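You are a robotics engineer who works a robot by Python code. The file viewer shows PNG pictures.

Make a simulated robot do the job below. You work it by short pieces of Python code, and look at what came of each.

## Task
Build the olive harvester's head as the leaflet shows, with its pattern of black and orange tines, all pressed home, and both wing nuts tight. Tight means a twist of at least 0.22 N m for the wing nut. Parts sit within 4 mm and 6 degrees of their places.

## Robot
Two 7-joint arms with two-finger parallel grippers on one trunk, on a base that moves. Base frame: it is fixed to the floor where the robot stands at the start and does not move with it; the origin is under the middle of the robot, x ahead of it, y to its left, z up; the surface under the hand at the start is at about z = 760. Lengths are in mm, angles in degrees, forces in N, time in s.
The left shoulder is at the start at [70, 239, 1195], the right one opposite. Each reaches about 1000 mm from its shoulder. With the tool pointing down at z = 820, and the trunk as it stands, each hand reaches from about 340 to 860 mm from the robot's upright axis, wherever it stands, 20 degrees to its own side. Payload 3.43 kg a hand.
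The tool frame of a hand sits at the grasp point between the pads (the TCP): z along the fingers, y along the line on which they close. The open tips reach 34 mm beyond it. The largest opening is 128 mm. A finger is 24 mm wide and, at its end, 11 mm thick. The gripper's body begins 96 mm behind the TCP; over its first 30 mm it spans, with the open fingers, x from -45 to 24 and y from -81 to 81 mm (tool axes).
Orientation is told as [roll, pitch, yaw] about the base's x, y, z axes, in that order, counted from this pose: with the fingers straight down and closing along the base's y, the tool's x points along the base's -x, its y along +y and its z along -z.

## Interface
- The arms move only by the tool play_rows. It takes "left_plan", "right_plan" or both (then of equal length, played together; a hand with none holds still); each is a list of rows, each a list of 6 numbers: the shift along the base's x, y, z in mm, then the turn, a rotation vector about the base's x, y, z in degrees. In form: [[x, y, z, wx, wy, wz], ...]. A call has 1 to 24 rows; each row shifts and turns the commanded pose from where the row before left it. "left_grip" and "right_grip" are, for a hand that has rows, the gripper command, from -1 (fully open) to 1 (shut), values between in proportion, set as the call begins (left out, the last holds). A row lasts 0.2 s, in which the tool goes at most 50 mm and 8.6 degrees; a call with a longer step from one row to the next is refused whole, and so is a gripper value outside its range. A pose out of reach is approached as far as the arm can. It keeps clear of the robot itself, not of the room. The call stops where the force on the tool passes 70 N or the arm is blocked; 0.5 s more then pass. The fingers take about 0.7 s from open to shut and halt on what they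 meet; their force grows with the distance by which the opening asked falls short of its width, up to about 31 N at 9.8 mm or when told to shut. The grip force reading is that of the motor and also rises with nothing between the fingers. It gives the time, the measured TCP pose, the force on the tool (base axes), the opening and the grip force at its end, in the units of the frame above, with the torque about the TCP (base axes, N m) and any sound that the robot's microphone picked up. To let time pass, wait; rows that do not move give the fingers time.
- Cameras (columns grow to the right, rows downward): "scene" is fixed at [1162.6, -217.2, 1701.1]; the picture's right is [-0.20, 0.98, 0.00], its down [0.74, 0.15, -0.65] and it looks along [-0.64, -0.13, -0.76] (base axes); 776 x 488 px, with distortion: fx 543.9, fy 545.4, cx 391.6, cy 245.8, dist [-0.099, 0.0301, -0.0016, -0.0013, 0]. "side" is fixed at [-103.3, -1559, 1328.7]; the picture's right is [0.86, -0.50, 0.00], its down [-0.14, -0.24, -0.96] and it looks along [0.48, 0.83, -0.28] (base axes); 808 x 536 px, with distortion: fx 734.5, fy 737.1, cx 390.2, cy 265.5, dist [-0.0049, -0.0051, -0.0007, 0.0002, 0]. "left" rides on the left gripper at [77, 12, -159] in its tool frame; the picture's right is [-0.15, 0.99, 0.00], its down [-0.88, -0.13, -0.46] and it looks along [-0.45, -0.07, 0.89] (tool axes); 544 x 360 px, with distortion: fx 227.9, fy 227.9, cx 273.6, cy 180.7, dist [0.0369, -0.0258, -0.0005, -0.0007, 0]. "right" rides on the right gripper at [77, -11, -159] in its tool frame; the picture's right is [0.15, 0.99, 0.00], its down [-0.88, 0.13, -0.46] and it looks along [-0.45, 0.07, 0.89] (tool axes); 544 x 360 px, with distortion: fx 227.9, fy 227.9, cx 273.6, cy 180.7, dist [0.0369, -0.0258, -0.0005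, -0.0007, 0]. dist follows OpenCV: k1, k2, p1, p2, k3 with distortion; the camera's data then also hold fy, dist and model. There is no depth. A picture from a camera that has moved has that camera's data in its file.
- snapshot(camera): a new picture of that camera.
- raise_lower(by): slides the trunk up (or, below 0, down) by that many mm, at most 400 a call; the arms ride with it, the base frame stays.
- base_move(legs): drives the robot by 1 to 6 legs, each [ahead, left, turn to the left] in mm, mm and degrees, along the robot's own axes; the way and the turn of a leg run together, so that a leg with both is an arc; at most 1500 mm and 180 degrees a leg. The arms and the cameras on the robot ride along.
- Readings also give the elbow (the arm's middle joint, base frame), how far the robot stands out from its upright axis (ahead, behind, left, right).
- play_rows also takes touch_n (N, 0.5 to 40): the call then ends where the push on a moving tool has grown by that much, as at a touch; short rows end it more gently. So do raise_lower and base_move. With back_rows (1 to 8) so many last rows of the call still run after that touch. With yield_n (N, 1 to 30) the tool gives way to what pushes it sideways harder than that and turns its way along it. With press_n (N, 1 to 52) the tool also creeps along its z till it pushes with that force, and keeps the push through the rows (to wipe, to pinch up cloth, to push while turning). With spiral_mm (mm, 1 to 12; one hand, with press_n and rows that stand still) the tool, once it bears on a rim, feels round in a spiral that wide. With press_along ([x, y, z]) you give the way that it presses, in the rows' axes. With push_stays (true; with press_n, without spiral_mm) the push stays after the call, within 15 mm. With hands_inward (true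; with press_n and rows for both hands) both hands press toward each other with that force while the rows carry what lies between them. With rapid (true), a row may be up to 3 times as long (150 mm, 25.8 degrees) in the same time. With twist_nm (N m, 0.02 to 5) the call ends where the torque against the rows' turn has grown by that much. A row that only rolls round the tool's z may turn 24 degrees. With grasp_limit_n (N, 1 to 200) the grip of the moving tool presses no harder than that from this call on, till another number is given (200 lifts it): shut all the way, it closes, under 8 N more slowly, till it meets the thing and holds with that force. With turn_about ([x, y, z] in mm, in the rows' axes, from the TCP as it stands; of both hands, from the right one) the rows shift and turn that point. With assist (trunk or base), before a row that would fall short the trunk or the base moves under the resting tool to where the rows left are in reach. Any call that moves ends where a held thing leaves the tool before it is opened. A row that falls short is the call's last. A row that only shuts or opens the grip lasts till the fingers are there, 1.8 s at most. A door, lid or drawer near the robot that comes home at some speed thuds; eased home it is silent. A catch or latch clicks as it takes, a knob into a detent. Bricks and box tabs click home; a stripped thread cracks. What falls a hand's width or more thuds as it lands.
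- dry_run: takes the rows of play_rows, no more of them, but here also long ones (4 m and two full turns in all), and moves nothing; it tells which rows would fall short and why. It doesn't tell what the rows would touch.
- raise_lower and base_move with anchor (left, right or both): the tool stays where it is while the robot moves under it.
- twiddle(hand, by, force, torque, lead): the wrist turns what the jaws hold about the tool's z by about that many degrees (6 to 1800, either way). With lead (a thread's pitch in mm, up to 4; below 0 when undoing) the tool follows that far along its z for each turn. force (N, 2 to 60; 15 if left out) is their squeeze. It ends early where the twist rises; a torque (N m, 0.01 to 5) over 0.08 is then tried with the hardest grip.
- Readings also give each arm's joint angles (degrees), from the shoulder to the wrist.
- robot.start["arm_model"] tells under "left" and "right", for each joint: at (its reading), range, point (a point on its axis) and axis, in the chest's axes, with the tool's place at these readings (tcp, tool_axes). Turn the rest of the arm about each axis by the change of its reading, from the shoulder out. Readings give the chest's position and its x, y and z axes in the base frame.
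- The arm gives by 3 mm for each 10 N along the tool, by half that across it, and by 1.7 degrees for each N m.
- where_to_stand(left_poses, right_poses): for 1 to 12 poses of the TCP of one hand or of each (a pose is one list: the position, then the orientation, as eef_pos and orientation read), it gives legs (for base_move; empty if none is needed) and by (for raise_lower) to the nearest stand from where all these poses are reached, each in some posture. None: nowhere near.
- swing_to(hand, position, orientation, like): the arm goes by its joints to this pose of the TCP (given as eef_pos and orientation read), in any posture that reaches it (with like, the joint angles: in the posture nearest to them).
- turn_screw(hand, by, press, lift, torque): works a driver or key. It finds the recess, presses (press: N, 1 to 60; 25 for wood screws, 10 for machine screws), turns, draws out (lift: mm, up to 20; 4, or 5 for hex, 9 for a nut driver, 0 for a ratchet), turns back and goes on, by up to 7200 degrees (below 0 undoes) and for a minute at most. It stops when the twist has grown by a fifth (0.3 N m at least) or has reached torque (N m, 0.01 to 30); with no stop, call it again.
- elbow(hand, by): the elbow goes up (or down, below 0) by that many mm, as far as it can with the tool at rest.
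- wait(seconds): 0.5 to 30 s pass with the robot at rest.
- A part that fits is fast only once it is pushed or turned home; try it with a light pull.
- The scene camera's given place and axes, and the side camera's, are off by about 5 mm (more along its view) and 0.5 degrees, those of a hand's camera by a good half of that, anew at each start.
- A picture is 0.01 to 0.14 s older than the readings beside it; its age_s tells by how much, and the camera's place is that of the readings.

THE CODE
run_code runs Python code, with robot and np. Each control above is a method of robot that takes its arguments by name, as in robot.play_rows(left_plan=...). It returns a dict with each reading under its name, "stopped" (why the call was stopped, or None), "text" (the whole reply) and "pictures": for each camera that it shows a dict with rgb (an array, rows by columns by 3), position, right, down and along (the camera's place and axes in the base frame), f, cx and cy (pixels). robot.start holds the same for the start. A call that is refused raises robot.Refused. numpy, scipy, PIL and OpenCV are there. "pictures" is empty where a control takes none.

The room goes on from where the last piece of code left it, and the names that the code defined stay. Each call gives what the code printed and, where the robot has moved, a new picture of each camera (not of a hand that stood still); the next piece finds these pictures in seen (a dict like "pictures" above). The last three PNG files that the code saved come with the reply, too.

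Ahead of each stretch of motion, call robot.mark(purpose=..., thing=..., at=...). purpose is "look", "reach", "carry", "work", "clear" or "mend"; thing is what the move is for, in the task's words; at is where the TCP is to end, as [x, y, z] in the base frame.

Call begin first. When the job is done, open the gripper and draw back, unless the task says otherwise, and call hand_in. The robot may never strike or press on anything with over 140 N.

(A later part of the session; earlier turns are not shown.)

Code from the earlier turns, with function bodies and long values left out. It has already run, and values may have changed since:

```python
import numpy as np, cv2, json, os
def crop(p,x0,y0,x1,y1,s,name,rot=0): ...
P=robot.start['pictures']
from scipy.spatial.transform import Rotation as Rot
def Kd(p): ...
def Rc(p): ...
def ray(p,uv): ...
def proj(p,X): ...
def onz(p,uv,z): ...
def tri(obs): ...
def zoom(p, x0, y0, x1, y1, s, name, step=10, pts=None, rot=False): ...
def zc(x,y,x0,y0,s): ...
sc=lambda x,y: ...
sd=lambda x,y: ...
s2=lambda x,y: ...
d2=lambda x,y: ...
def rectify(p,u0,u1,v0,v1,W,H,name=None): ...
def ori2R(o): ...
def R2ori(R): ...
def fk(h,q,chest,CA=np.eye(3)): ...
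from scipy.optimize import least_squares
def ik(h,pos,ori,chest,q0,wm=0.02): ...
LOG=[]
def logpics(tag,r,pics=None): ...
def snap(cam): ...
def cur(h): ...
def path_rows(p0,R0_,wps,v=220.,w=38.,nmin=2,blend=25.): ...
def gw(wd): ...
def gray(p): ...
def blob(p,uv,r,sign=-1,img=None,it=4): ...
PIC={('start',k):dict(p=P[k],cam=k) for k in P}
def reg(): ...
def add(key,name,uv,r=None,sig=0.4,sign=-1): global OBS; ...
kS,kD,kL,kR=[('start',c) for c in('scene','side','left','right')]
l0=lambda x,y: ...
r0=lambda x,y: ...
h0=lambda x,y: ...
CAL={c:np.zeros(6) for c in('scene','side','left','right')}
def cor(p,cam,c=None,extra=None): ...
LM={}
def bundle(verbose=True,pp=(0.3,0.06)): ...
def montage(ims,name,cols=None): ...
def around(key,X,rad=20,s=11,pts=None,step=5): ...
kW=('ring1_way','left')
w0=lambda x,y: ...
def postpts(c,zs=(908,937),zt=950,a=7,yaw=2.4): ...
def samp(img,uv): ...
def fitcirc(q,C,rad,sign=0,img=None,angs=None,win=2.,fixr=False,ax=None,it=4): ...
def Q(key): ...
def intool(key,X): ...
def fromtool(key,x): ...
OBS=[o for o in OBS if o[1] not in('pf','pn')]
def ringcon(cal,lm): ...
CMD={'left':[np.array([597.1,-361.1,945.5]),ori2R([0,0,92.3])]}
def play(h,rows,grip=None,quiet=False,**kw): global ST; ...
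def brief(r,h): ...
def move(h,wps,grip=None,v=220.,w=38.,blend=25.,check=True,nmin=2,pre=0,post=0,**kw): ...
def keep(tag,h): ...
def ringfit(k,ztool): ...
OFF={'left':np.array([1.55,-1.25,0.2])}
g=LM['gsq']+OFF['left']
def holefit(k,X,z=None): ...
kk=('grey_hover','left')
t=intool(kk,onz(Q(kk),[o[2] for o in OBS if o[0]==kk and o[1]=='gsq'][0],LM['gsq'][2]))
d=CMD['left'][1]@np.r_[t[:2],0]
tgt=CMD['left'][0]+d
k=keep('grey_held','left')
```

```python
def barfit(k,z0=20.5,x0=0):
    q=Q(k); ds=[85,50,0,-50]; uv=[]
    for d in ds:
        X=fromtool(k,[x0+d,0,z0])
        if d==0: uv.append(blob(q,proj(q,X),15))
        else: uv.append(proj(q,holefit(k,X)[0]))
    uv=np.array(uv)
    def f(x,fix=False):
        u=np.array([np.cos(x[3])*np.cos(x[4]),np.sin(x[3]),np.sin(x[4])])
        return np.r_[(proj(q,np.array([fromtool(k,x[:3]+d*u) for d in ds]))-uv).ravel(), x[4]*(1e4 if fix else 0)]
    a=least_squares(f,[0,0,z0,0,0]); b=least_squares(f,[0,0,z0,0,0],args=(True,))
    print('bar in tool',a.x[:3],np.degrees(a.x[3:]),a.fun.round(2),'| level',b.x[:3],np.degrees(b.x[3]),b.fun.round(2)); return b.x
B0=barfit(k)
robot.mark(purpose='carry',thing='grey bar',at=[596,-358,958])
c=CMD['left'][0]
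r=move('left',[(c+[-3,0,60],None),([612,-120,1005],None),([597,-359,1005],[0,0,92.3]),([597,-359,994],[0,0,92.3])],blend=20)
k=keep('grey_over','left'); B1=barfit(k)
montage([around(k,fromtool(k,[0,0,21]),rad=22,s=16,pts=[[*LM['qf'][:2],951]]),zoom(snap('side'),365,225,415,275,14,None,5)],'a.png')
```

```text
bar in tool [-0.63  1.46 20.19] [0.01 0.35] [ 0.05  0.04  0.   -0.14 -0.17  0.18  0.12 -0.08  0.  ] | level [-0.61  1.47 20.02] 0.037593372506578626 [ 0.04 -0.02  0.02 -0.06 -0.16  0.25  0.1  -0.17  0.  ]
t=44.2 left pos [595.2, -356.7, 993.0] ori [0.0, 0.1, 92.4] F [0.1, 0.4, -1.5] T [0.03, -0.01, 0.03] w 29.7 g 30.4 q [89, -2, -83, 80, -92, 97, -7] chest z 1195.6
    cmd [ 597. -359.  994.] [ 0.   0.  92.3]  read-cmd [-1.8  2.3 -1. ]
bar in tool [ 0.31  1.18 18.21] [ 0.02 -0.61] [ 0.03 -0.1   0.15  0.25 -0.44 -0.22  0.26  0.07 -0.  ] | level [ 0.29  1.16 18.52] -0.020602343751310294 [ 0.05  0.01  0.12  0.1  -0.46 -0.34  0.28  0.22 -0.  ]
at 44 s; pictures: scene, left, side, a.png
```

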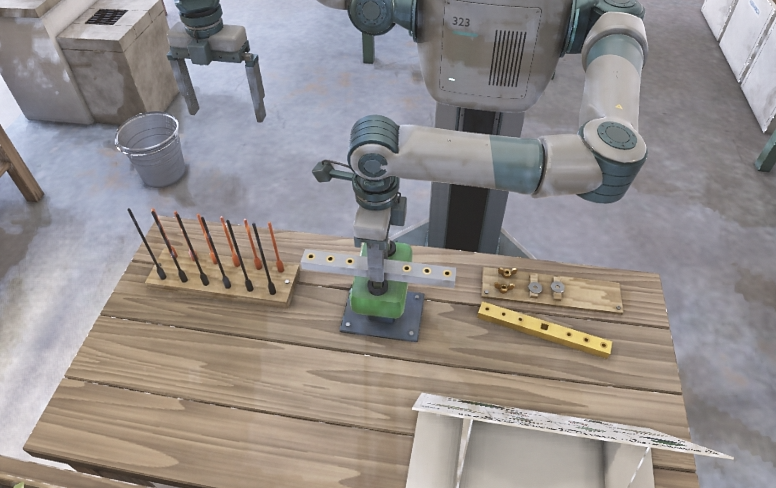

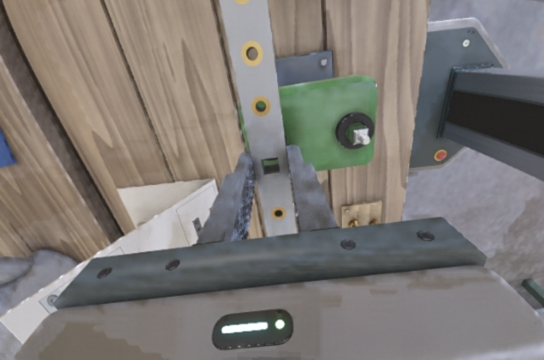

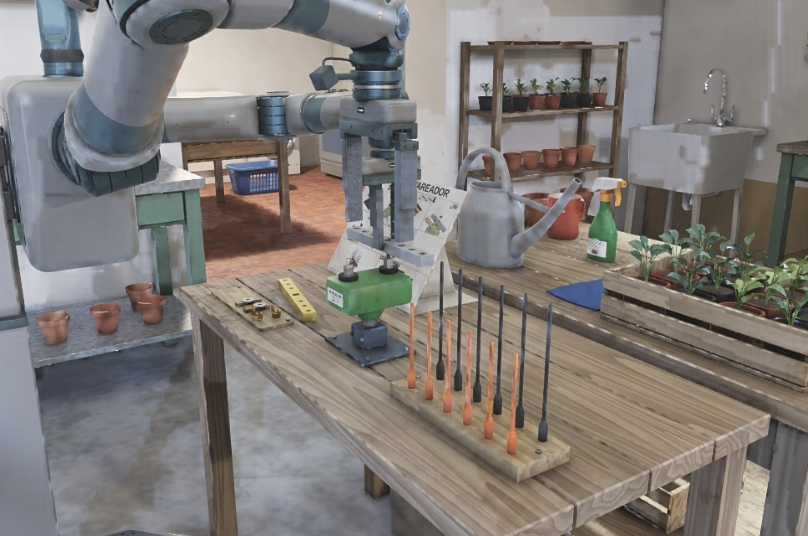

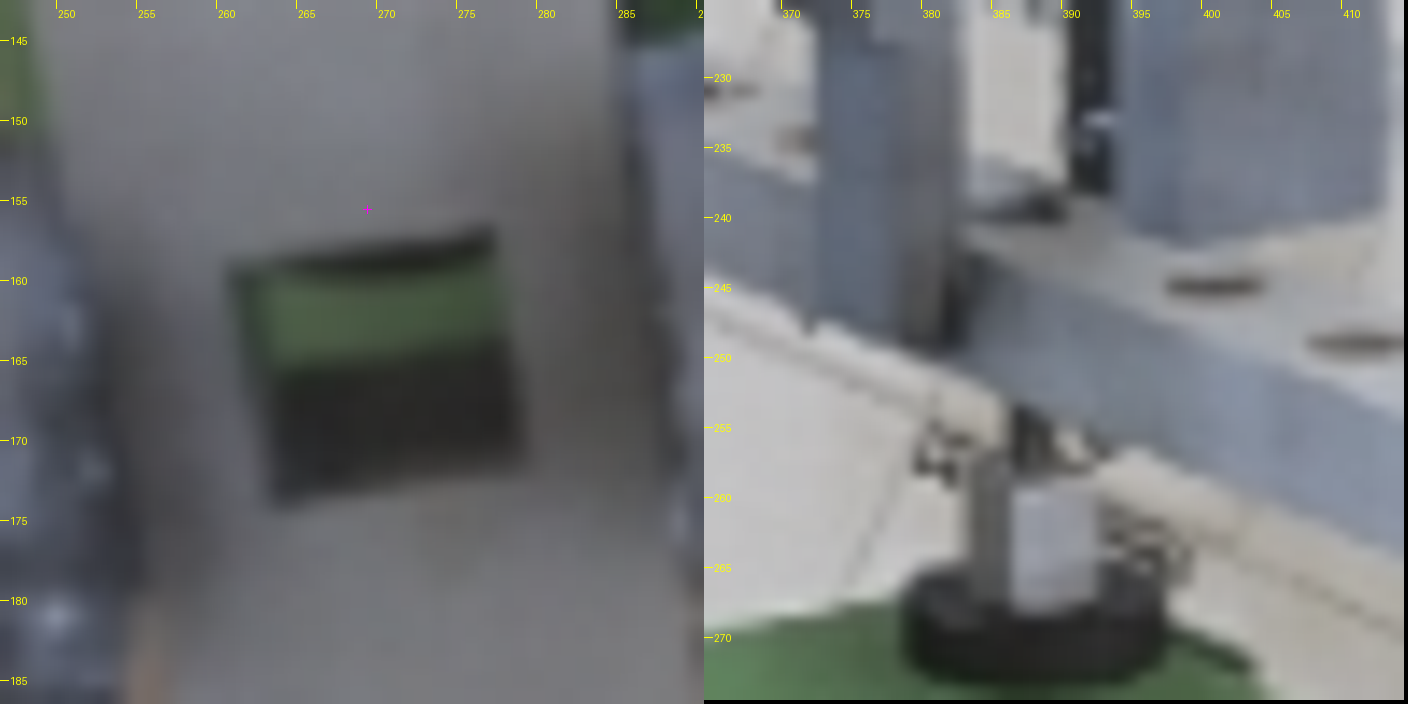

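```python
rs=robot.snapshot(camera='left'); print([k_ for k_ in rs.keys()])
for e in LOG:
    if e['cam']=='left':
        R_=ori2R(e['ori']); print(e['tag'],R_.T@(e['p']['position']-e['pos']),(Rc(e['p'])@R_)[2]*100,(Rc(e['p'])@R_)[0]*100)
for e in LOG:
    if e['cam']=='right':
        R_=ori2R(e['ori']); print(e['tag'],R_.T@(e['p']['position']-e['pos']),(Rc(e['p'])@R_)[2]*100,(Rc(e['p'])@R_)[0]*100)
```

```text
['stopped', 'text', 'taken', 'pictures']
start [  77.75   13.25 -158.38] [-45.23  -6.91  88.92] [-14.6   98.93   0.26]
leaf [  77.51   11.62 -160.89] [-44.92  -6.36  89.12] [-14.42  98.95  -0.21]
ring1_hover [  77.25   11.5  -160.  ] [-45.17  -6.56  88.98] [-14.6   98.93  -0.12]
ring1_held [  75.92   10.62 -158.4 ] [-45.17  -6.67  88.97] [-14.67  98.92  -0.03]
ring1_way [  76.4    11.6  -158.37] [-45.1   -7.03  88.98] [-14.72  98.91   0.35]
ring1_over [  75.82   11.35 -158.61] [-44.84  -6.36  89.16] [-14.52  98.94  -0.25]
ring1_down [  76.48   12.09 -159.99] [-44.85  -6.51  89.14] [-14.58  98.93  -0.11]
ring2_hover [  76.02   10.97 -160.19] [-45.14  -6.47  89.  ] [-14.59  98.93  -0.21]
ring2_over [  76.22   11.36 -159.77] [-44.89  -6.53  89.12] [-14.73  98.91  -0.18]
ring2_down [  76.39   12.53 -159.27] [-45.07  -6.67  89.02] [-14.53  98.94   0.05]
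ring2_down2 [  77.54   10.92 -158.87] [-45.05  -6.75  89.02] [-14.73  98.91   0.04]
grey_hover [  77.27   10.37 -157.18] [-45.36  -6.64  88.87] [-14.4   98.96   0.04]
grey_held [  76.65   12.56 -158.77] [-45.26  -6.72  88.92] [-14.69  98.92   0.  ]
grey_over [  77.06   11.53 -159.97] [-45.    -6.49  89.07] [-14.65  98.92  -0.2 ]
start [  76.68  -12.06 -158.92] [-44.99   6.78  89.05] [14.75 98.91 -0.08]
base [  77.15  -12.52 -158.79] [-44.93   6.74  89.08] [14.52 98.94 -0.17]
at 44 s; pictures: none, as the robot has not moved
```

```python
MOUNT={}
for h in('left','right'):
    es=[e for e in LOG if e['cam']==h]
    MOUNT[h]=(np.mean([ori2R(e['ori']).T@(e['p']['position']-e['pos']) for e in es],0),Rot.from_matrix([Rc(e['p'])@ori2R(e['ori']) for e in es]).mean().as_matrix())
print(MOUNT)
# commanded poses of the early pictures (cumulative rows)
early={'leaf':([725,-75,923],None),'ring1_hover':([423.7,45.2,849.3],None),'ring1_held':([423.5,45.2,803.1],None),'ring1_way':([577.6,-304.9,998.9],None),'ring1_over':([597.1,-362.2,979.2],None)}
def fixpose(e):
    h=e['cam']
    if 'raw' not in e: e['raw']=(dict(e['p']),e['pos'].copy(),e['ori'].copy())
    p,pos,ori=e['raw']; mp,mR=MOUNT[h]
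    R1=ori2R(ori); R2=Rc(p).T@mR; p2=p['position']-R2@mp
    Rm=Rot.from_matrix([R1,R2]).mean().as_matrix()
    ps=[pos,p2]; w=[1,1]
    e['meas']=(pos+p2)/2
    c=e['cmd'][0] if 'cmd' in e else (np.array(early[e['tag']][0]) if e['tag'] in early and h=='left' else None)
    e['cmdp']=c
    if c is not None and h in OFF: ps.append(c-OFF[h]); w.append(1.0)
    e['pos']=np.average(ps,0,w); e['ori']=R2ori(Rm)
    q=dict(p); q['position']=e['pos']+Rm@mp; q['right'],q['down'],q['along']=mR@Rm.T; e['p']=q
for e in LOG:
    if e['cam'] in MOUNT: fixpose(e)
reg()
for e in LOG:
    if e['cam']=='left' and e['cmdp'] is not None: print(e['tag'],e['cmdp']-e['meas'],e['ori'])
_keep0=keep
def keep(tag,h):
    k=_keep0(tag,h); fixpose(PIC[k]); return k
def toolcam(h,c=None,p=None):
    mp,mR=MOUNT[h]; q=dict(P[h] if p is None else p); q['position']=mp; q['right'],q['down'],q['along']=mR
    return cor(q,h,c)
```

```text
{'left': (array([  76.73,   11.59, -159.19]), array([[-0.15,  0.99, -0.  ],
       [-0.88, -0.13, -0.46],
       [-0.45, -0.07,  0.89]])), 'right': (array([  76.91,  -12.29, -158.85]), array([[ 0.15,  0.99, -0.  ],
       [-0.88,  0.13, -0.45],
       [-0.45,  0.07,  0.89]]))}
leaf [ 1.5  -2.04 -1.18] [  0.03 -24.85  -0.14]
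ring1_hover [ 1.2  -1.13 -1.34] [ 0.02 -0.03 92.  ]
ring1_held [ 2.08 -0.41 -0.75] [ 0.19 -0.13 91.98]
ring1_way [ 1.35 -2.2   0.57] [-0.11  0.09 92.07]
ring1_over [ 2.32 -0.75 -1.59] [-0.13 -0.12 92.43]
ring2_hover [ 1.35 -3.32 -0.12] [-0.05 -0.22 92.5 ]
ring2_over [ 1.27 -2.09  0.5 ] [ 0.05 -0.14 92.46]
ring2_down [ 0.93 -1.15 -0.04] [-0.03 -0.2  92.42]
ring2_down2 [ 1.53 -1.5   0.16] [-0.02 -0.2  92.46]
grey_hover [ 1.62 -1.81 -0.92] [ -0.14   0.01 102.36]
grey_held [ 0.96 -1.52 -0.87] [ -0.02   0.04 102.28]
grey_over [ 1.88 -2.07  0.65] [ 0.05  0.12 92.39]
at 44 s; pictures: none, as the robot has not moved
```

```python
OFF['left']=np.array([1.5,-1.65,-0.4])
for e in LOG:
    if e['cam'] in MOUNT: fixpose(e)
kB=('grey_held','left'); kO=('grey_over','left')
q=Q(kB); baruv=np.array([proj(q,holefit(kB,fromtool(kB,[d,0.5,20.3]))[0]) if d else blob(q,proj(q,fromtool(kB,[0,0.5,20.3])),15) for d in(85,50,0,-50)])
k2=('ring2_over','left'); r2uv=proj(Q(k2),fromtool(k2,ringfit(k2,26.7)[0])); r1uv=proj(Q(kW),fromtool(kW,ringfit(kW,26.7)[0]))
def inhand(cal,lm):
    tc=toolcam('left',cal['left'])
    X=onz(tc,baruv,PIC[kB]['pos'][2]-lm['gsq'][2]); Y=onz(tc,np.array([r1uv,r2uv]),27.)
    return np.r_[X[:,1]/0.25,Y[:,1]/0.25,(X[0,0]-X[3,0]-135)/0.3]
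EXTRA=[inhand,lambda cal,lm:[(lm['qf'][2]-lm['qn'][2])/.2,(np.linalg.norm(lm['qf']-lm['qn'])-90)/.1]+[(lm[a+str(i)][2]-lm['ysq'][2])/.2 for a in 'yg' for i in range(1,7)]]
for n in ['y2','y3','y4']: add(kB,n,proj(Q(kB),holefit(kB,LM[n])[0]),sig=.3)
add(kB,'ysq',proj(Q(kB),LM['ysq']),16,.4)
ex=bundle(pp=(0.4,0.08)); print(inhand(CAL,LM))
for n in ['qf','qn','w1','w2','ysq','gsq']: print(n,LM[n])
barfit(kB); barfit(kO)
ims=[]
for kk in [('ring1_over','left'),('ring1_down','left'),('ring2_over','left'),('ring2_down2','left'),kO]:
    n='qn' if 'ring2' not in kk[0] else 'qf'
    ims.append(around(kk,LM[n],rad=20,s=11,pts=postpts(LM[n],zs=(936,),zt=951)))
ims.append(around(kW,LM['qn'],rad=20,s=11,pts=postpts(LM['qn'],zs=(936,),zt=951)))
montage(ims,'a.png',3)
```

```text
scene [ 2.    2.68 -7.58  0.28 -0.17  0.04] +- [2.59 2.92 1.83 0.15 0.14 0.08]
side [-0.36  2.12  1.52 -0.05  0.1   0.19] +- [2.71 3.24 4.15 0.11 0.1  0.18]
left [ 1.24 -0.05 -2.55 -0.12  0.39  0.12] +- [0.28 0.98 1.15 0.09 0.07 0.07]
right [ 1.95 -0.09  4.85  0.22 -0.06 -0.17] +- [1.47 1.57 2.3  0.16 0.16 0.13]
('grey_held', 'left') rms 0.09 [] [-0.09 -0.   -0.03 -0.01 -0.   -0.02]
('grey_hover', 'left') rms 0.11 [] [ 0.33 -0.24  0.37  0.03  0.    0.07]
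('leaf', 'left') rms 0.06 [] [ 0.03  0.09  0.07 -0.02  0.01  0.  ]
('ring1_held', 'left') rms 0.09 [] [-0.21  0.01 -0.23  0.01 -0.01 -0.07]
('ring1_hover', 'left') rms 0.07 [] [-0.21 -0.07 -0.18  0.01 -0.05 -0.01]
('ring1_way', 'left') rms 0.11 [] [ 0.2   0.13 -0.05 -0.04  0.03  0.03]
('ring2_hover', 'left') rms 0.05 [] [ 0.19 -0.07  0.12  0.01  0.05  0.01]
('start', 'left') rms 0.13 [] [ 0.13  0.15 -0.23 -0.01  0.05  0.01]
('start', 'right') rms 0.17 [] [ 0.07 -0.    0.07  0.02 -0.01 -0.02]
('start', 'scene') rms 0.13 [] 
('start', 'side') rms 0.19 [] 
[-0.02  0.02  0.73 -0.48  0.24  0.02  0.34]
qf [ 595.35 -358.34  936.35]
qn [ 505.43 -361.85  936.36]
w1 [435.88 -52.38 777.97]
w2 [425.03  -4.8  777.99]
ysq [533.64 -31.09 779.07]
gsq [640.54  -2.71 778.96]
bar in tool [ 0.2  -0.   19.98] [-0.01  0.28] [ 0.05  0.04 -0.   -0.15 -0.16  0.18  0.11 -0.08  0.  ] | level [ 0.2   0.01 19.84] 0.007729198552352217 [ 0.04 -0.01  0.01 -0.08 -0.15  0.24  0.1  -0.15  0.  ]
bar in tool [ 0.21  0.3  18.91] [ 0.01 -0.53] [ 0.03 -0.1   0.16  0.25 -0.46 -0.21  0.27  0.07 -0.  ] | level [ 0.19  0.28 19.19] -0.027567811296976122 [ 0.05  0.    0.13  0.12 -0.48 -0.31  0.29  0.2  -0.  ]
at 44 s; pictures: a.png
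```

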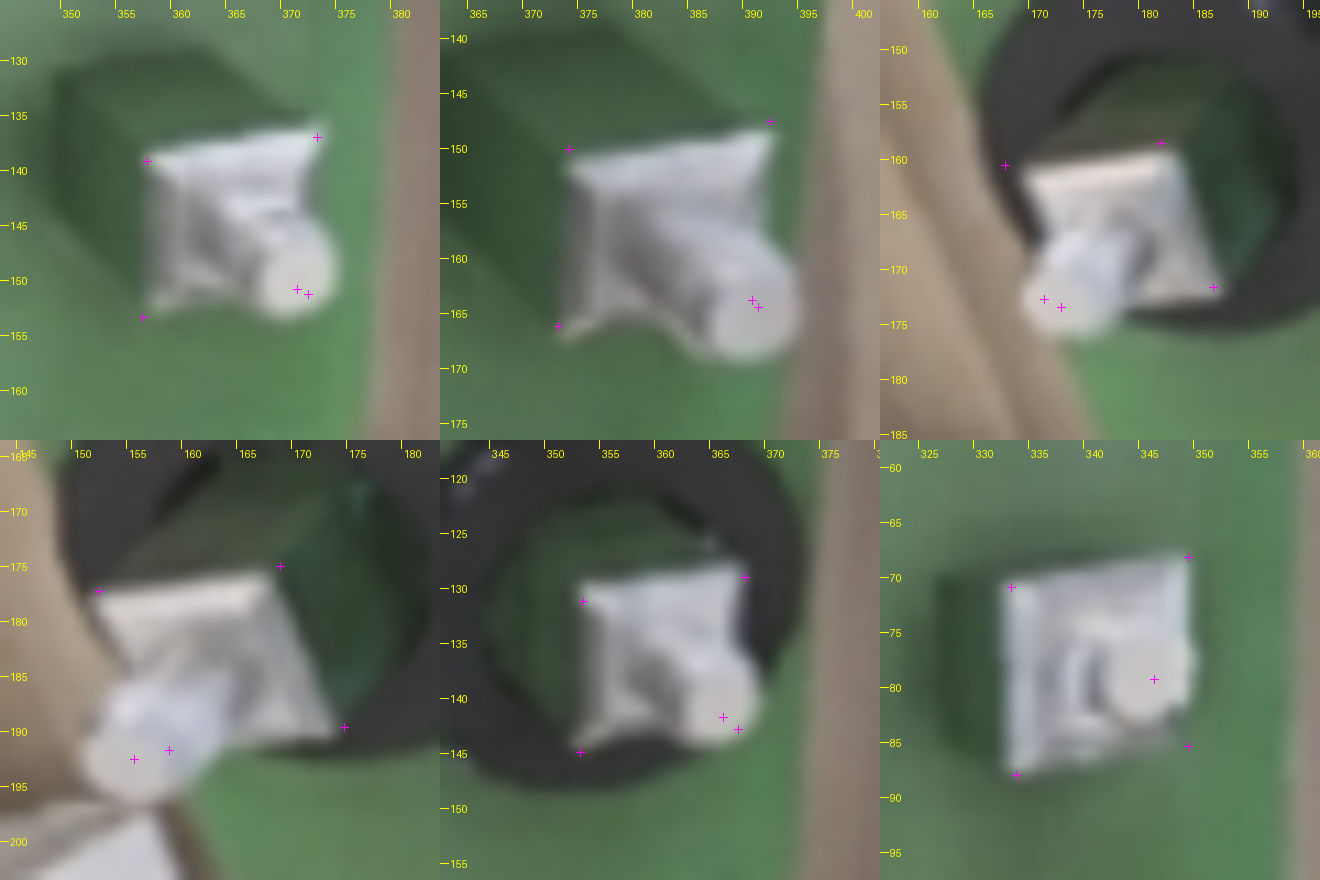

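```python
def m3(x,y,col,row,u0,v0): return (u0+(x-440*col)/11-.5, v0+(y-440*row)/11-.5)
def org(kk,X,rad=20): return proj(Q(kk),X).round().astype(int)-rad
lst=[(('ring1_over','left'),'n',0,0,(298,276),[(148,156),(326,126),(149,315)]),(('ring1_down','left'),'n',1,0,(749,314),[(565,166),(778,128),(560,343)]),
(('ring2_over','left'),'f',2,0,(1072,294),[(1024,172),(1177,150),(1223,295)]),(('ring2_down2','left'),'f',0,1,(138,757),[(92,596),(270,573),(338,738)]),
(kO,'n',1,1,(710,707),[(580,585),(745,565),(576,750)]),(kW,'n',2,1,(1141,676),[(1002,580),(1188,552),(1008,774)])]
Rz=Rot.from_euler('z',2.3,degrees=True).as_matrix()
for kk,s,col,row,stud,cs in lst:
    o=org(kk,LM['q'+s]); add(kk,'t'+s,m3(*stud,col,row,*o),sig=.4)
    offs=[(7,-7),(-7,-7),(7,7)] if s=='n' else [(7,-7),(-7,-7),(-7,7)]
    X=np.array([onz(Q(kk),m3(*c,col,row,*o),936.3)-Rz@np.array([a,b,0]) for c,(a,b) in zip(cs,offs)])
    print(kk,(X-LM['q'+s])[:,:2].ravel())
    if kk!=kW: add(kk,'q'+s,proj(Q(kk),X.mean(0)),sig=.3)
add(('ring1_over','left'),'tf',(270.5,164.3),sig=.3);add(('ring1_down','left'),'tf',(271.5,180.2),sig=.4);add(('ring2_over','left'),'tn',(269.5,159.6),sig=.3);add(('ring2_down2','left'),'tn',(268.5,177.6),sig=.4)
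add(kD,'tf',(387.5,250.9),sig=.5);add(kD,'tn',(347.7,257.8),sig=.5)
EXTRA.append(lambda cal,lm:np.r_[(lm['tf']-lm['qf'])[:2],(lm['tn']-lm['qn'])[:2],lm['tf'][2]-lm['tn'][2]]/0.1)
ex=bundle(pp=(0.5,0.08))
for n in ['qf','qn','tf','tn','w1','w2','ysq','gsq']: print(n,LM[n])
def reltool(kk,X,ex):
    q=cor(PIC[kk]['p'],kk[1],None,ex.get(kk)); tc=toolcam(kk[1])
    return Rc(tc).T@(Rc(q)@(np.array(X)-q['position']))+tc['position']
print('far post in tool',reltool(kO,LM['qf'],ex)); barfit(kB)
```

```text
('ring1_over', 'left') [ 0.11 -0.59 -0.43 -1.02 -0.39 -0.25]
('ring1_down', 'left') [ 0.33  1.11 -0.42  0.39 -0.15  1.23]
('ring2_over', 'left') [-1.51  0.71 -1.25  0.61 -0.79  0.69]
('ring2_down2', 'left') [0.48 0.23 0.76 0.29 0.61 0.74]
('grey_over', 'left') [ 0.5  -1.57  0.28 -1.2   0.55 -0.37]
('ring1_way', 'left') [ 0.86 -0.67  0.19 -0.42  0.75 -0.19]
scene [ 1.97  2.73 -7.55  0.28 -0.17  0.03] +- [2.55 2.89 1.83 0.15 0.13 0.07]
side [-0.04  2.61  1.98 -0.04  0.09  0.22] +- [2.47 3.   4.05 0.11 0.09 0.16]
left [ 1.3  -0.14 -2.68 -0.14  0.37  0.11] +- [0.28 1.   1.19 0.09 0.07 0.07]
right [ 1.86 -0.11  4.8   0.21 -0.06 -0.16] +- [1.47 1.57 2.32 0.16 0.16 0.13]
('grey_held', 'left') rms 0.09 [] [-0.1   0.01 -0.04 -0.01 -0.   -0.02]
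('grey_hover', 'left') rms 0.11 [] [ 0.38 -0.27  0.41  0.02  0.    0.07]
('grey_over', 'left') rms 0.21 [] [ 0.29  0.5  -0.03 -0.05  0.03  0.02]
('leaf', 'left') rms 0.05 [] [ 0.04  0.15  0.11 -0.02  0.01  0.  ]
('ring1_down', 'left') rms 0.14 [] [ 0.04 -0.5   0.03  0.04  0.   -0.04]
('ring1_held', 'left') rms 0.09 [] [-0.27  0.02 -0.22  0.01  0.   -0.07]
('ring1_hover', 'left') rms 0.08 [] [-0.27 -0.1  -0.18  0.01 -0.03 -0.  ]
('ring1_over', 'left') rms 0.28 [] [-0.11  0.2   0.31 -0.02 -0.02  0.05]
('ring1_way', 'left') rms 0.11 [] [ 0.3   0.24 -0.08 -0.04  0.03  0.01]
('ring2_down2', 'left') rms 0.14 [] [ 0.45 -0.19 -0.07  0.01  0.03 -0.  ]
('ring2_hover', 'left') rms 0.05 [] [ 0.22 -0.11  0.18  0.01  0.04  0.  ]
('ring2_over', 'left') rms 0.27 [] [-0.67 -0.11 -0.43  0.01 -0.08 -0.01]
('start', 'left') rms 0.12 [] [ 0.21  0.18 -0.25 -0.    0.06  0.01]
('start', 'right') rms 0.18 [] [ 0.11 -0.01  0.1   0.02 -0.01 -0.02]
('start', 'scene') rms 0.14 [] 
('start', 'side') rms 0.19 [] 
qf [ 595.35 -358.15  936.38]
qn [ 505.45 -361.88  936.38]
tf [ 595.33 -358.13  949.93]
tn [ 505.5  -361.86  949.94]
w1 [435.91 -52.45 778.  ]
w2 [425.05  -4.86 778.02]
ysq [533.66 -31.15 779.18]
gsq [640.55  -2.77 779.08]
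far post in tool [ 1.63 -0.42 57.64]
bar in tool [ 0.26  0.   19.84] [-0.01  0.28] [ 0.05  0.04  0.   -0.14 -0.17  0.18  0.12 -0.08  0.  ] | level [ 0.27  0.01 19.71] 0.01001090388478548 [ 0.04 -0.01  0.01 -0.08 -0.16  0.23  0.11 -0.15  0.  ]
at 44 s; pictures: none, as the robot has not moved
```

```python
r=play('left',[[0.45,-1.35,-3,0,0,0]]+[[0,0,-4.5,0,0,0]]*6+[[0,0,-2.5,0,0,0]]*4,touch_n=7)
k=keep('grey_down','left'); 
montage([around(k,fromtool(k,[0,0,21]),rad=22,s=16),zoom(snap('side'),365,240,415,290,14,None,5)],'a.png')
```

```text
t=47.1 left pos [595.8, -356.7, 959.6] ori [0.0, -0.1, 92.3] F [-0.6, 3.0, 0.3] T [0.09, 0.06, 0.02] w 29.7 g 30.7 q [87, -2, -85, 79, -94, 94, -7] chest z 1195.5 STOPPED: stopped in row 11 (left hand): the force on the tool changed by as much as was asked; the commanded pose now lies on the row's line, as far along as the tool got
    cmd [ 597.45 -360.35  959.6 ] [ 0.   0.  92.3]  read-cmd [-1.65  3.65  0.  ]
at 47 s; pictures: scene, left, side, a.png
```

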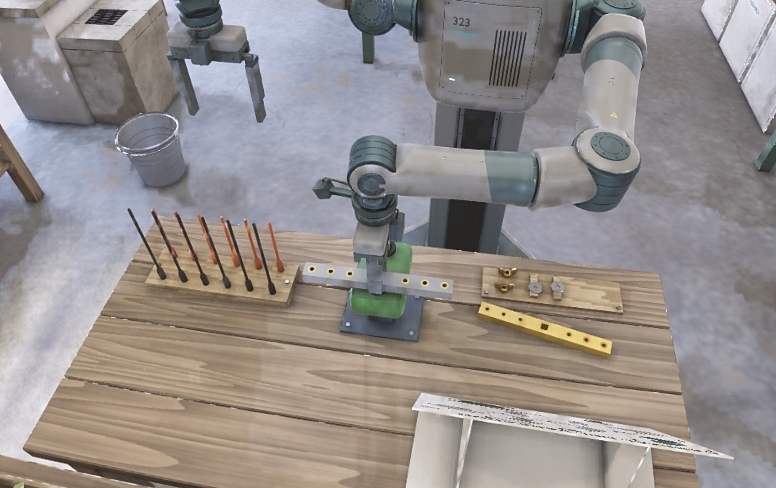

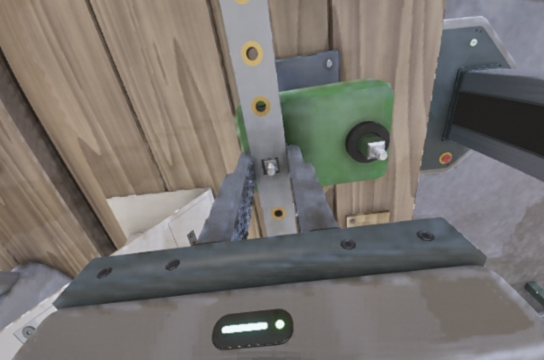

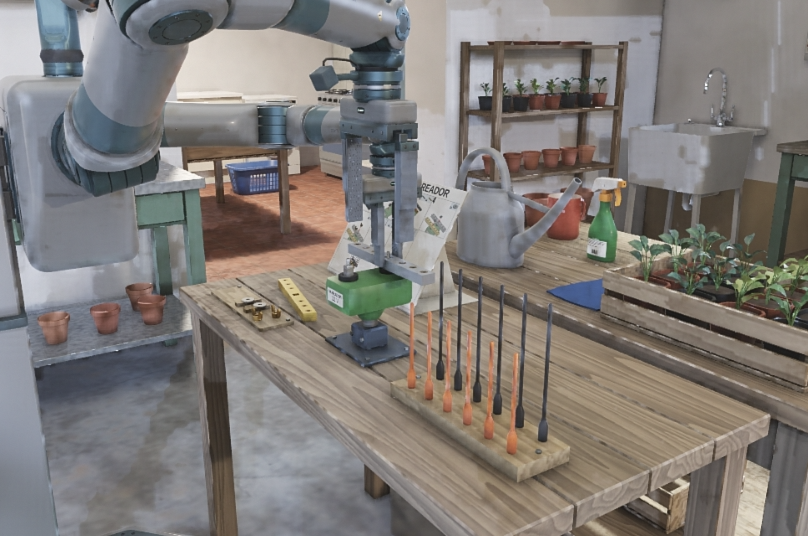

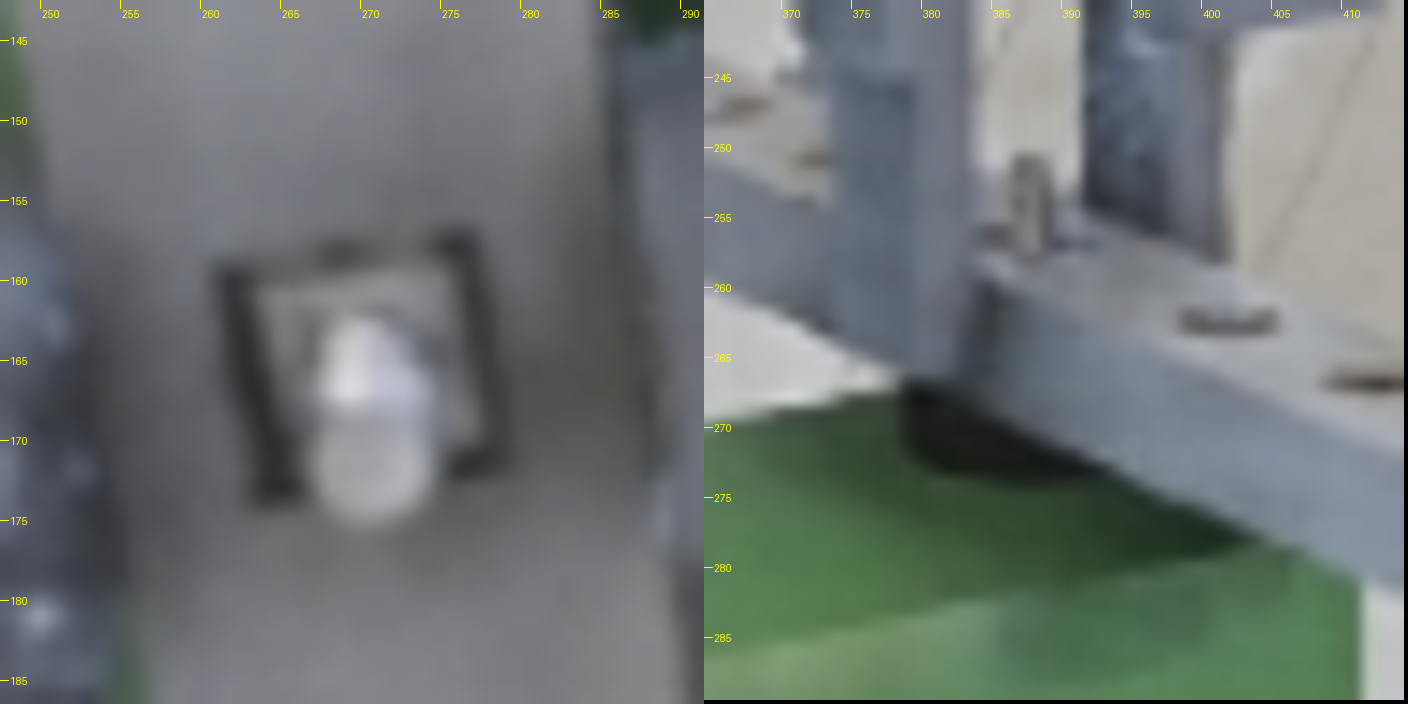

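```python
robot.mark(purpose='clear',thing='grey bar',at=[597,-360,1000])
play('left',[[0,0.7,0,0,0,0]],grip=gw(50))
robot.mark(purpose='reach',thing='yellow bar',at=[534,-31,798])
g=LM['ysq']+OFF['left']
r=move('left',[([597.4,-359.6,1005],None),([560,-190,990],None),([g[0],g[1],870],None),([g[0],g[1],830],[0,0,79.7])])
k=keep('yel_hover','left')
montage([around(k,LM['ysq'],rad=100,s=5,step=10,pts=[LM[n] for n in ['ysq','y1','y2','y3','y4','y5','y6']])],'a.png')
print(barfit(k,z0=51))
```

```text
t=48.8 left pos [596.2, -357.2, 959.4] ori [0.0, -0.1, 92.3] F [0.6, 0.1, -0.3] T [-0.01, 0.03, -0.01] w 49.7 g 0.0 q [87, -2, -85, 79, -94, 94, -7] chest z 1195.6
    cmd [ 597.45 -359.65  959.6 ] [ 0.   0.  92.3]  read-cmd [-1.25  2.45 -0.2 ]
t=51.9 left pos [533.8, -31.0, 831.3] ori [-0.2, -0.1, 79.8] F [-0.4, -0.5, -0.4] T [0.01, 0.0, -0.02] w 49.7 g 0.1 q [73, 42, -88, 116, -106, 86, -27] chest z 1195.9
    cmd [535.16 -32.8  830.  ] [ 0.   0.  79.7]  read-cmd [-1.36  1.8   1.3 ]
bar in tool [ 0.53 -0.17 51.94] [0.1 0.5] [ 0.    0.05  0.07 -0.14 -0.15  0.16  0.08 -0.06  0.  ] | level [ 0.54 -0.15 51.68] 0.1279346163030964 [-0.01 -0.03  0.08 -0.05 -0.14  0.23  0.07 -0.16  0.  ]
[ 0.54 -0.15 51.68  0.    0.  ]
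at 52 s; pictures: scene, left, side, a.png
```

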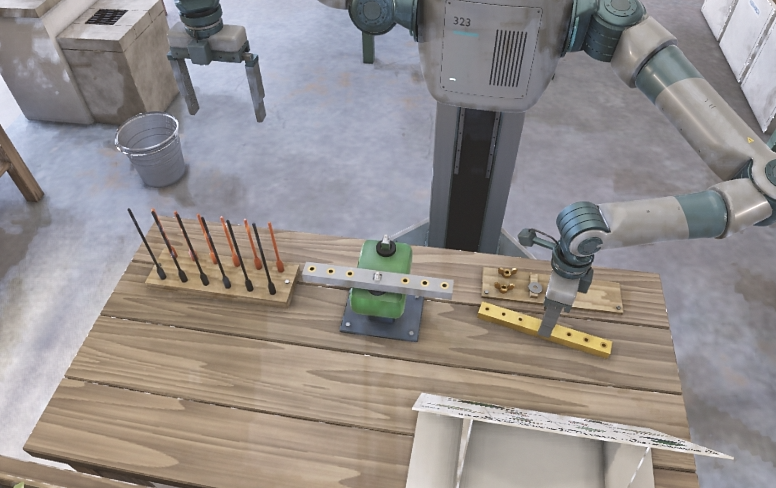

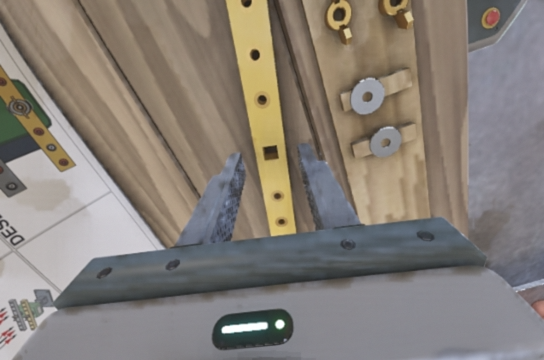

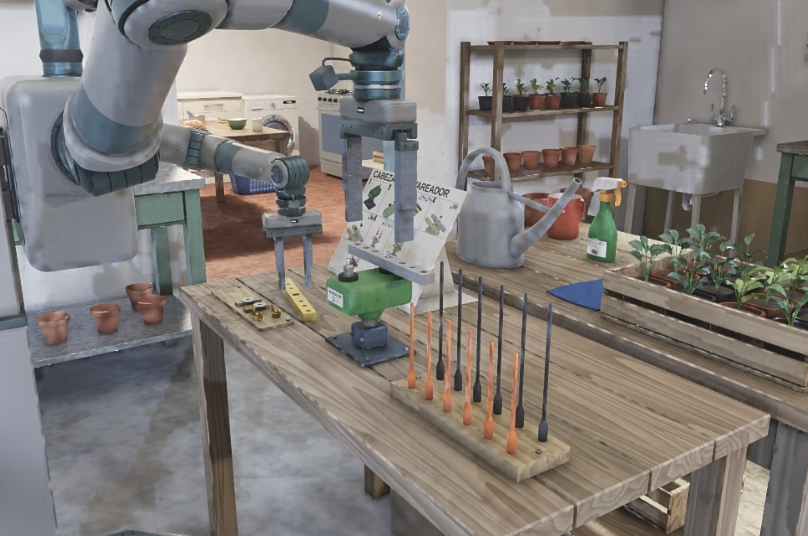

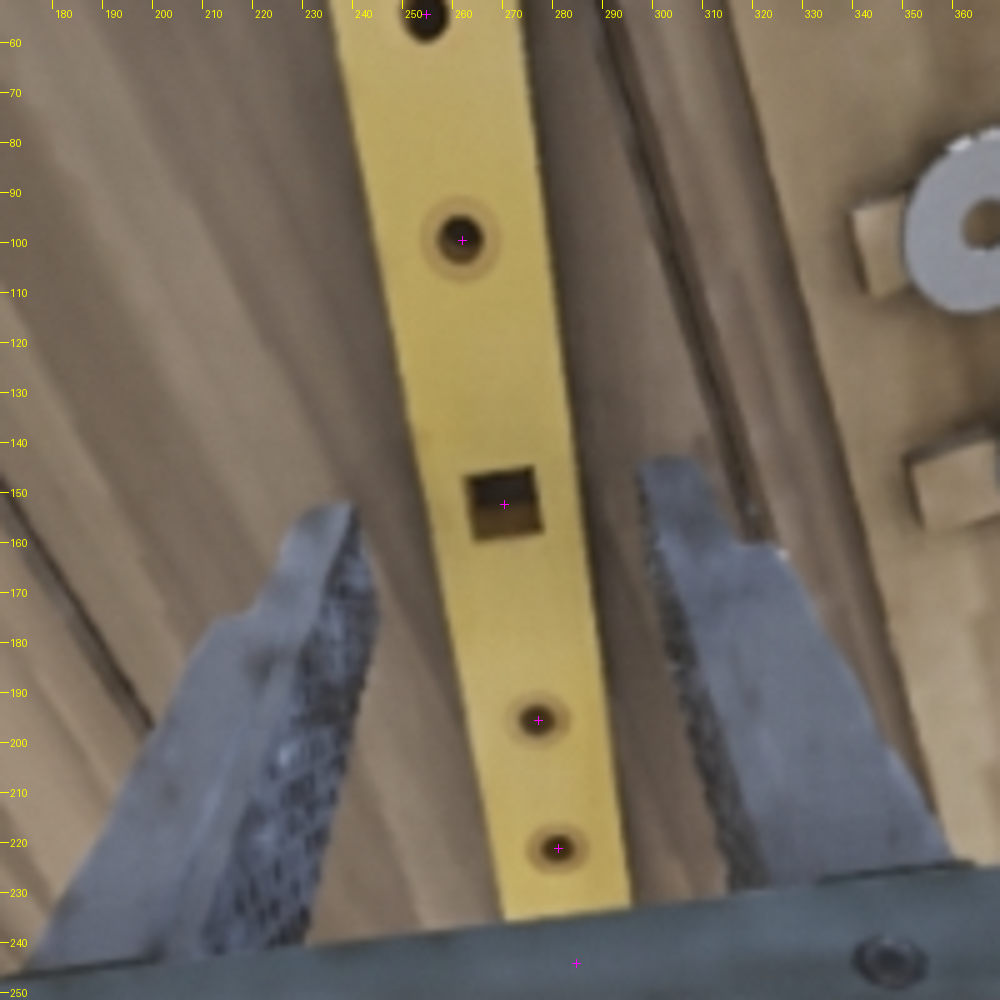

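```python
c=CMD['left'][0]; tgt=c+CMD['left'][1]@np.array([0.4,-0.15,0]); tgt[2]=798
move('left',[(tgt,None)],v=80)
play('left',[[0]*6],grip=1)
k=keep('yel_held','left'); B0=barfit(k)
robot.mark(purpose='carry',thing='yellow bar',at=[506,-362,959])
t=np.array([507.3,-363.0,0])-ori2R([0,0,92.3])@np.array([B0[0]-0.27,0,0])
r=move('left',[(tgt+[-2,0,60],None),([515,-125,1005],None),([t[0],t[1],1005],[0,0,92.3]),([t[0],t[1],994],[0,0,92.3])],blend=20)
k=keep('yel_over','left'); B1=barfit(k)
q=Q(k)
montage([around(k,LM['qf'],rad=22,s=16,pts=postpts(LM['qf'],zs=(939.4,),zt=950,a=7.2)),zoom(snap('side'),325,235,375,285,14,None,5)],'a.png')
```

```text
t=53.1 left pos [533.6, -31.7, 799.4] ori [-0.1, 0.0, 79.8] F [0.8, 0.0, 0.1] T [-0.01, -0.02, -0.02] w 49.7 g 0.2 q [70, 42, -90, 113, -109, 84, -28] chest z 1195.9
    cmd [535.24 -33.22 798.  ] [ 0.   0.  79.7]  read-cmd [-1.64  1.52  1.4 ]
t=53.6 left pos [533.3, -31.6, 799.2] ori [-0.1, -0.1, 79.7] F [0.0, -0.1, 0.3] T [0.02, -0.04, 0.0] w 29.8 g 30.7 q [70, 42, -90, 114, -109, 84, -28] chest z 1195.9 {'left_mean force': [0.0, 0.07, 0.23]}
    cmd [535.24 -33.22 798.  ] [ 0.   0.  79.7]  read-cmd [-1.94  1.62  1.2 ]
bar in tool [-0.43  0.08 19.15] [0.08 0.19] [ 0.03  0.05  0.01 -0.16 -0.14  0.19  0.09 -0.08  0.  ] | level [-0.42  0.09 19.06] 0.08765804856877775 [ 0.02  0.01  0.02 -0.11 -0.13  0.22  0.08 -0.13  0.  ]
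t=56.8 left pos [504.9, -361.2, 993.2] ori [0.1, -0.1, 92.3] F [0.6, 0.0, -2.4] T [-0.02, 0.01, -0.03] w 29.8 g 31.4 q [89, -1, -84, 96, -91, 97, 9] chest z 1199.0
    cmd [ 507.33 -363.69  994.  ] [ 0.   0.  92.3]  read-cmd [-2.43  2.49 -0.8 ]
bar in tool [-0.37 -0.21 19.06] [0.26 0.19] [-0.04  0.04 -0.22 -0.07  0.61  0.01 -0.36  0.01  0.  ] | level [-0.37 -0.2  18.96] 0.2765001555768087 [-0.04  0.01 -0.21 -0.03  0.62  0.05 -0.36 -0.03  0.  ]
at 57 s; pictures: scene, left, side, a.png
```

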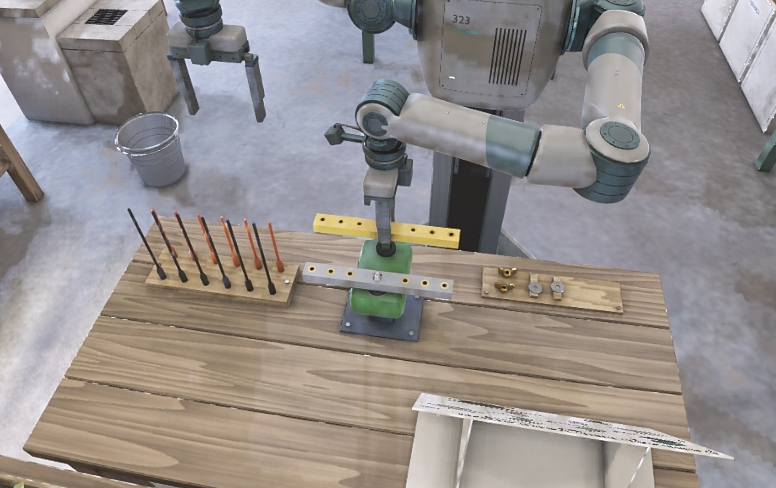

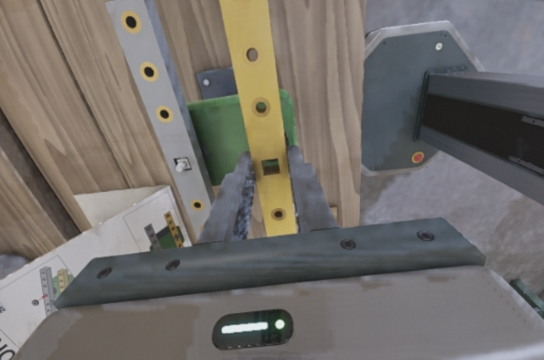

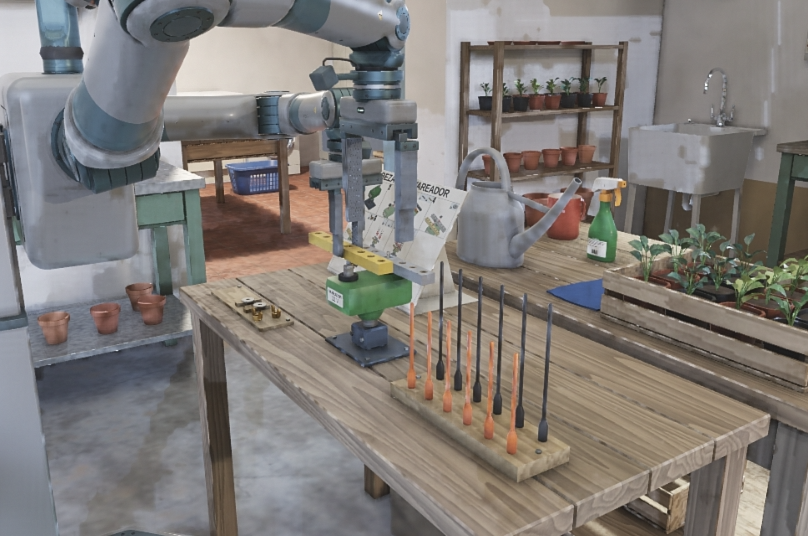

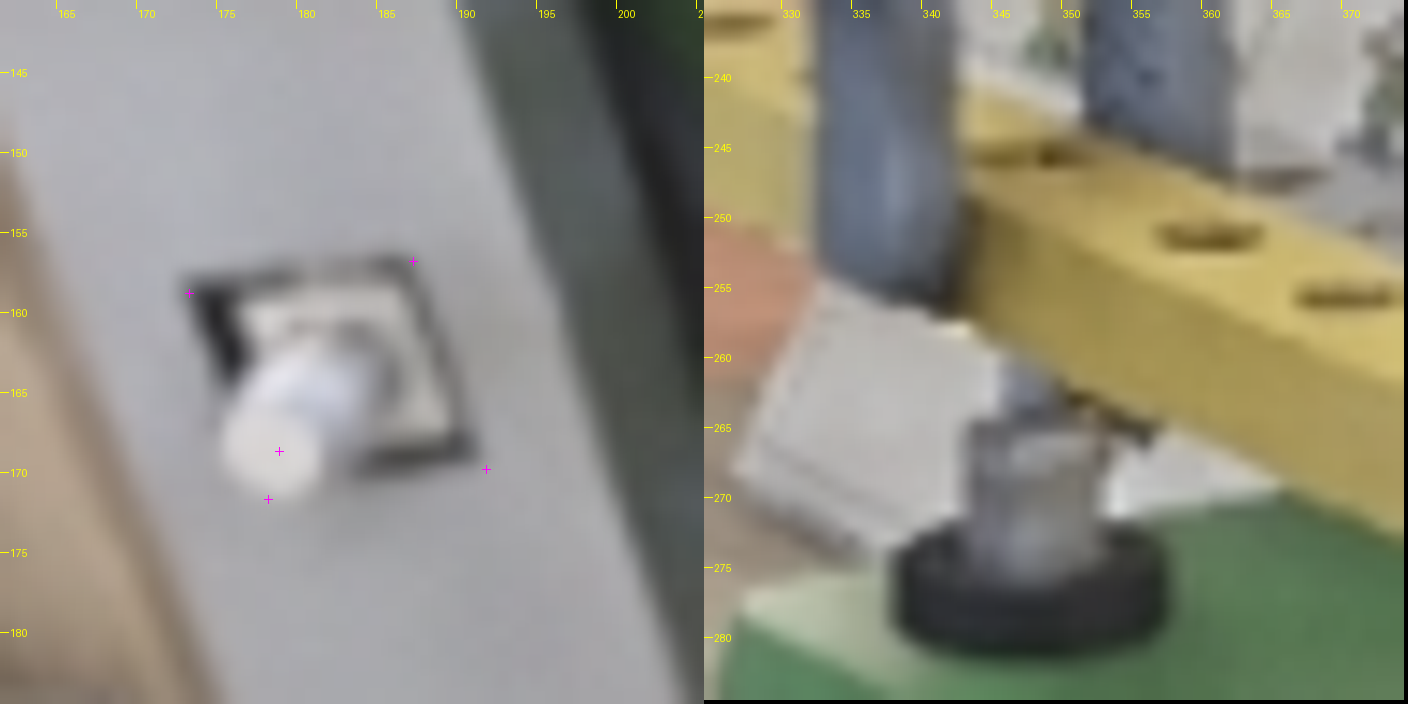

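```python
r=play('left',[[0.6,-0.4,-3,0,0,0]]+[[0,0,-4.5,0,0,0]]*6+[[0,0,-2.5,0,0,0]]*4,touch_n=7)
k=keep('yel_down','left'); 
montage([around(k,fromtool(k,[0,0,21]),rad=22,s=16),zoom(snap('side'),325,245,375,295,14,None,5)],'a.png')
kk=('yel_hover','left')
zoom(PIC[kk]['p'],310,0,440,170,7,'b.png');
```

```text
t=59.7 left pos [505.2, -362.0, 958.8] ori [0.1, -0.1, 92.3] F [-2.9, 0.0, 0.0] T [0.0, 0.01, 0.02] w 29.8 g 30.7 q [86, -1, -86, 96, -94, 94, 8] chest z 1198.9 STOPPED: stopped in row 11 (left hand): the force on the tool changed by as much as was asked; the commanded pose now lies on the row's line, as far along as the tool got
    cmd [ 507.93 -364.09  958.8 ] [ 0.   0.  92.3]  read-cmd [-2.73  2.09  0.  ]
at 60 s; pictures: scene, left, side, a.png, b.png
```

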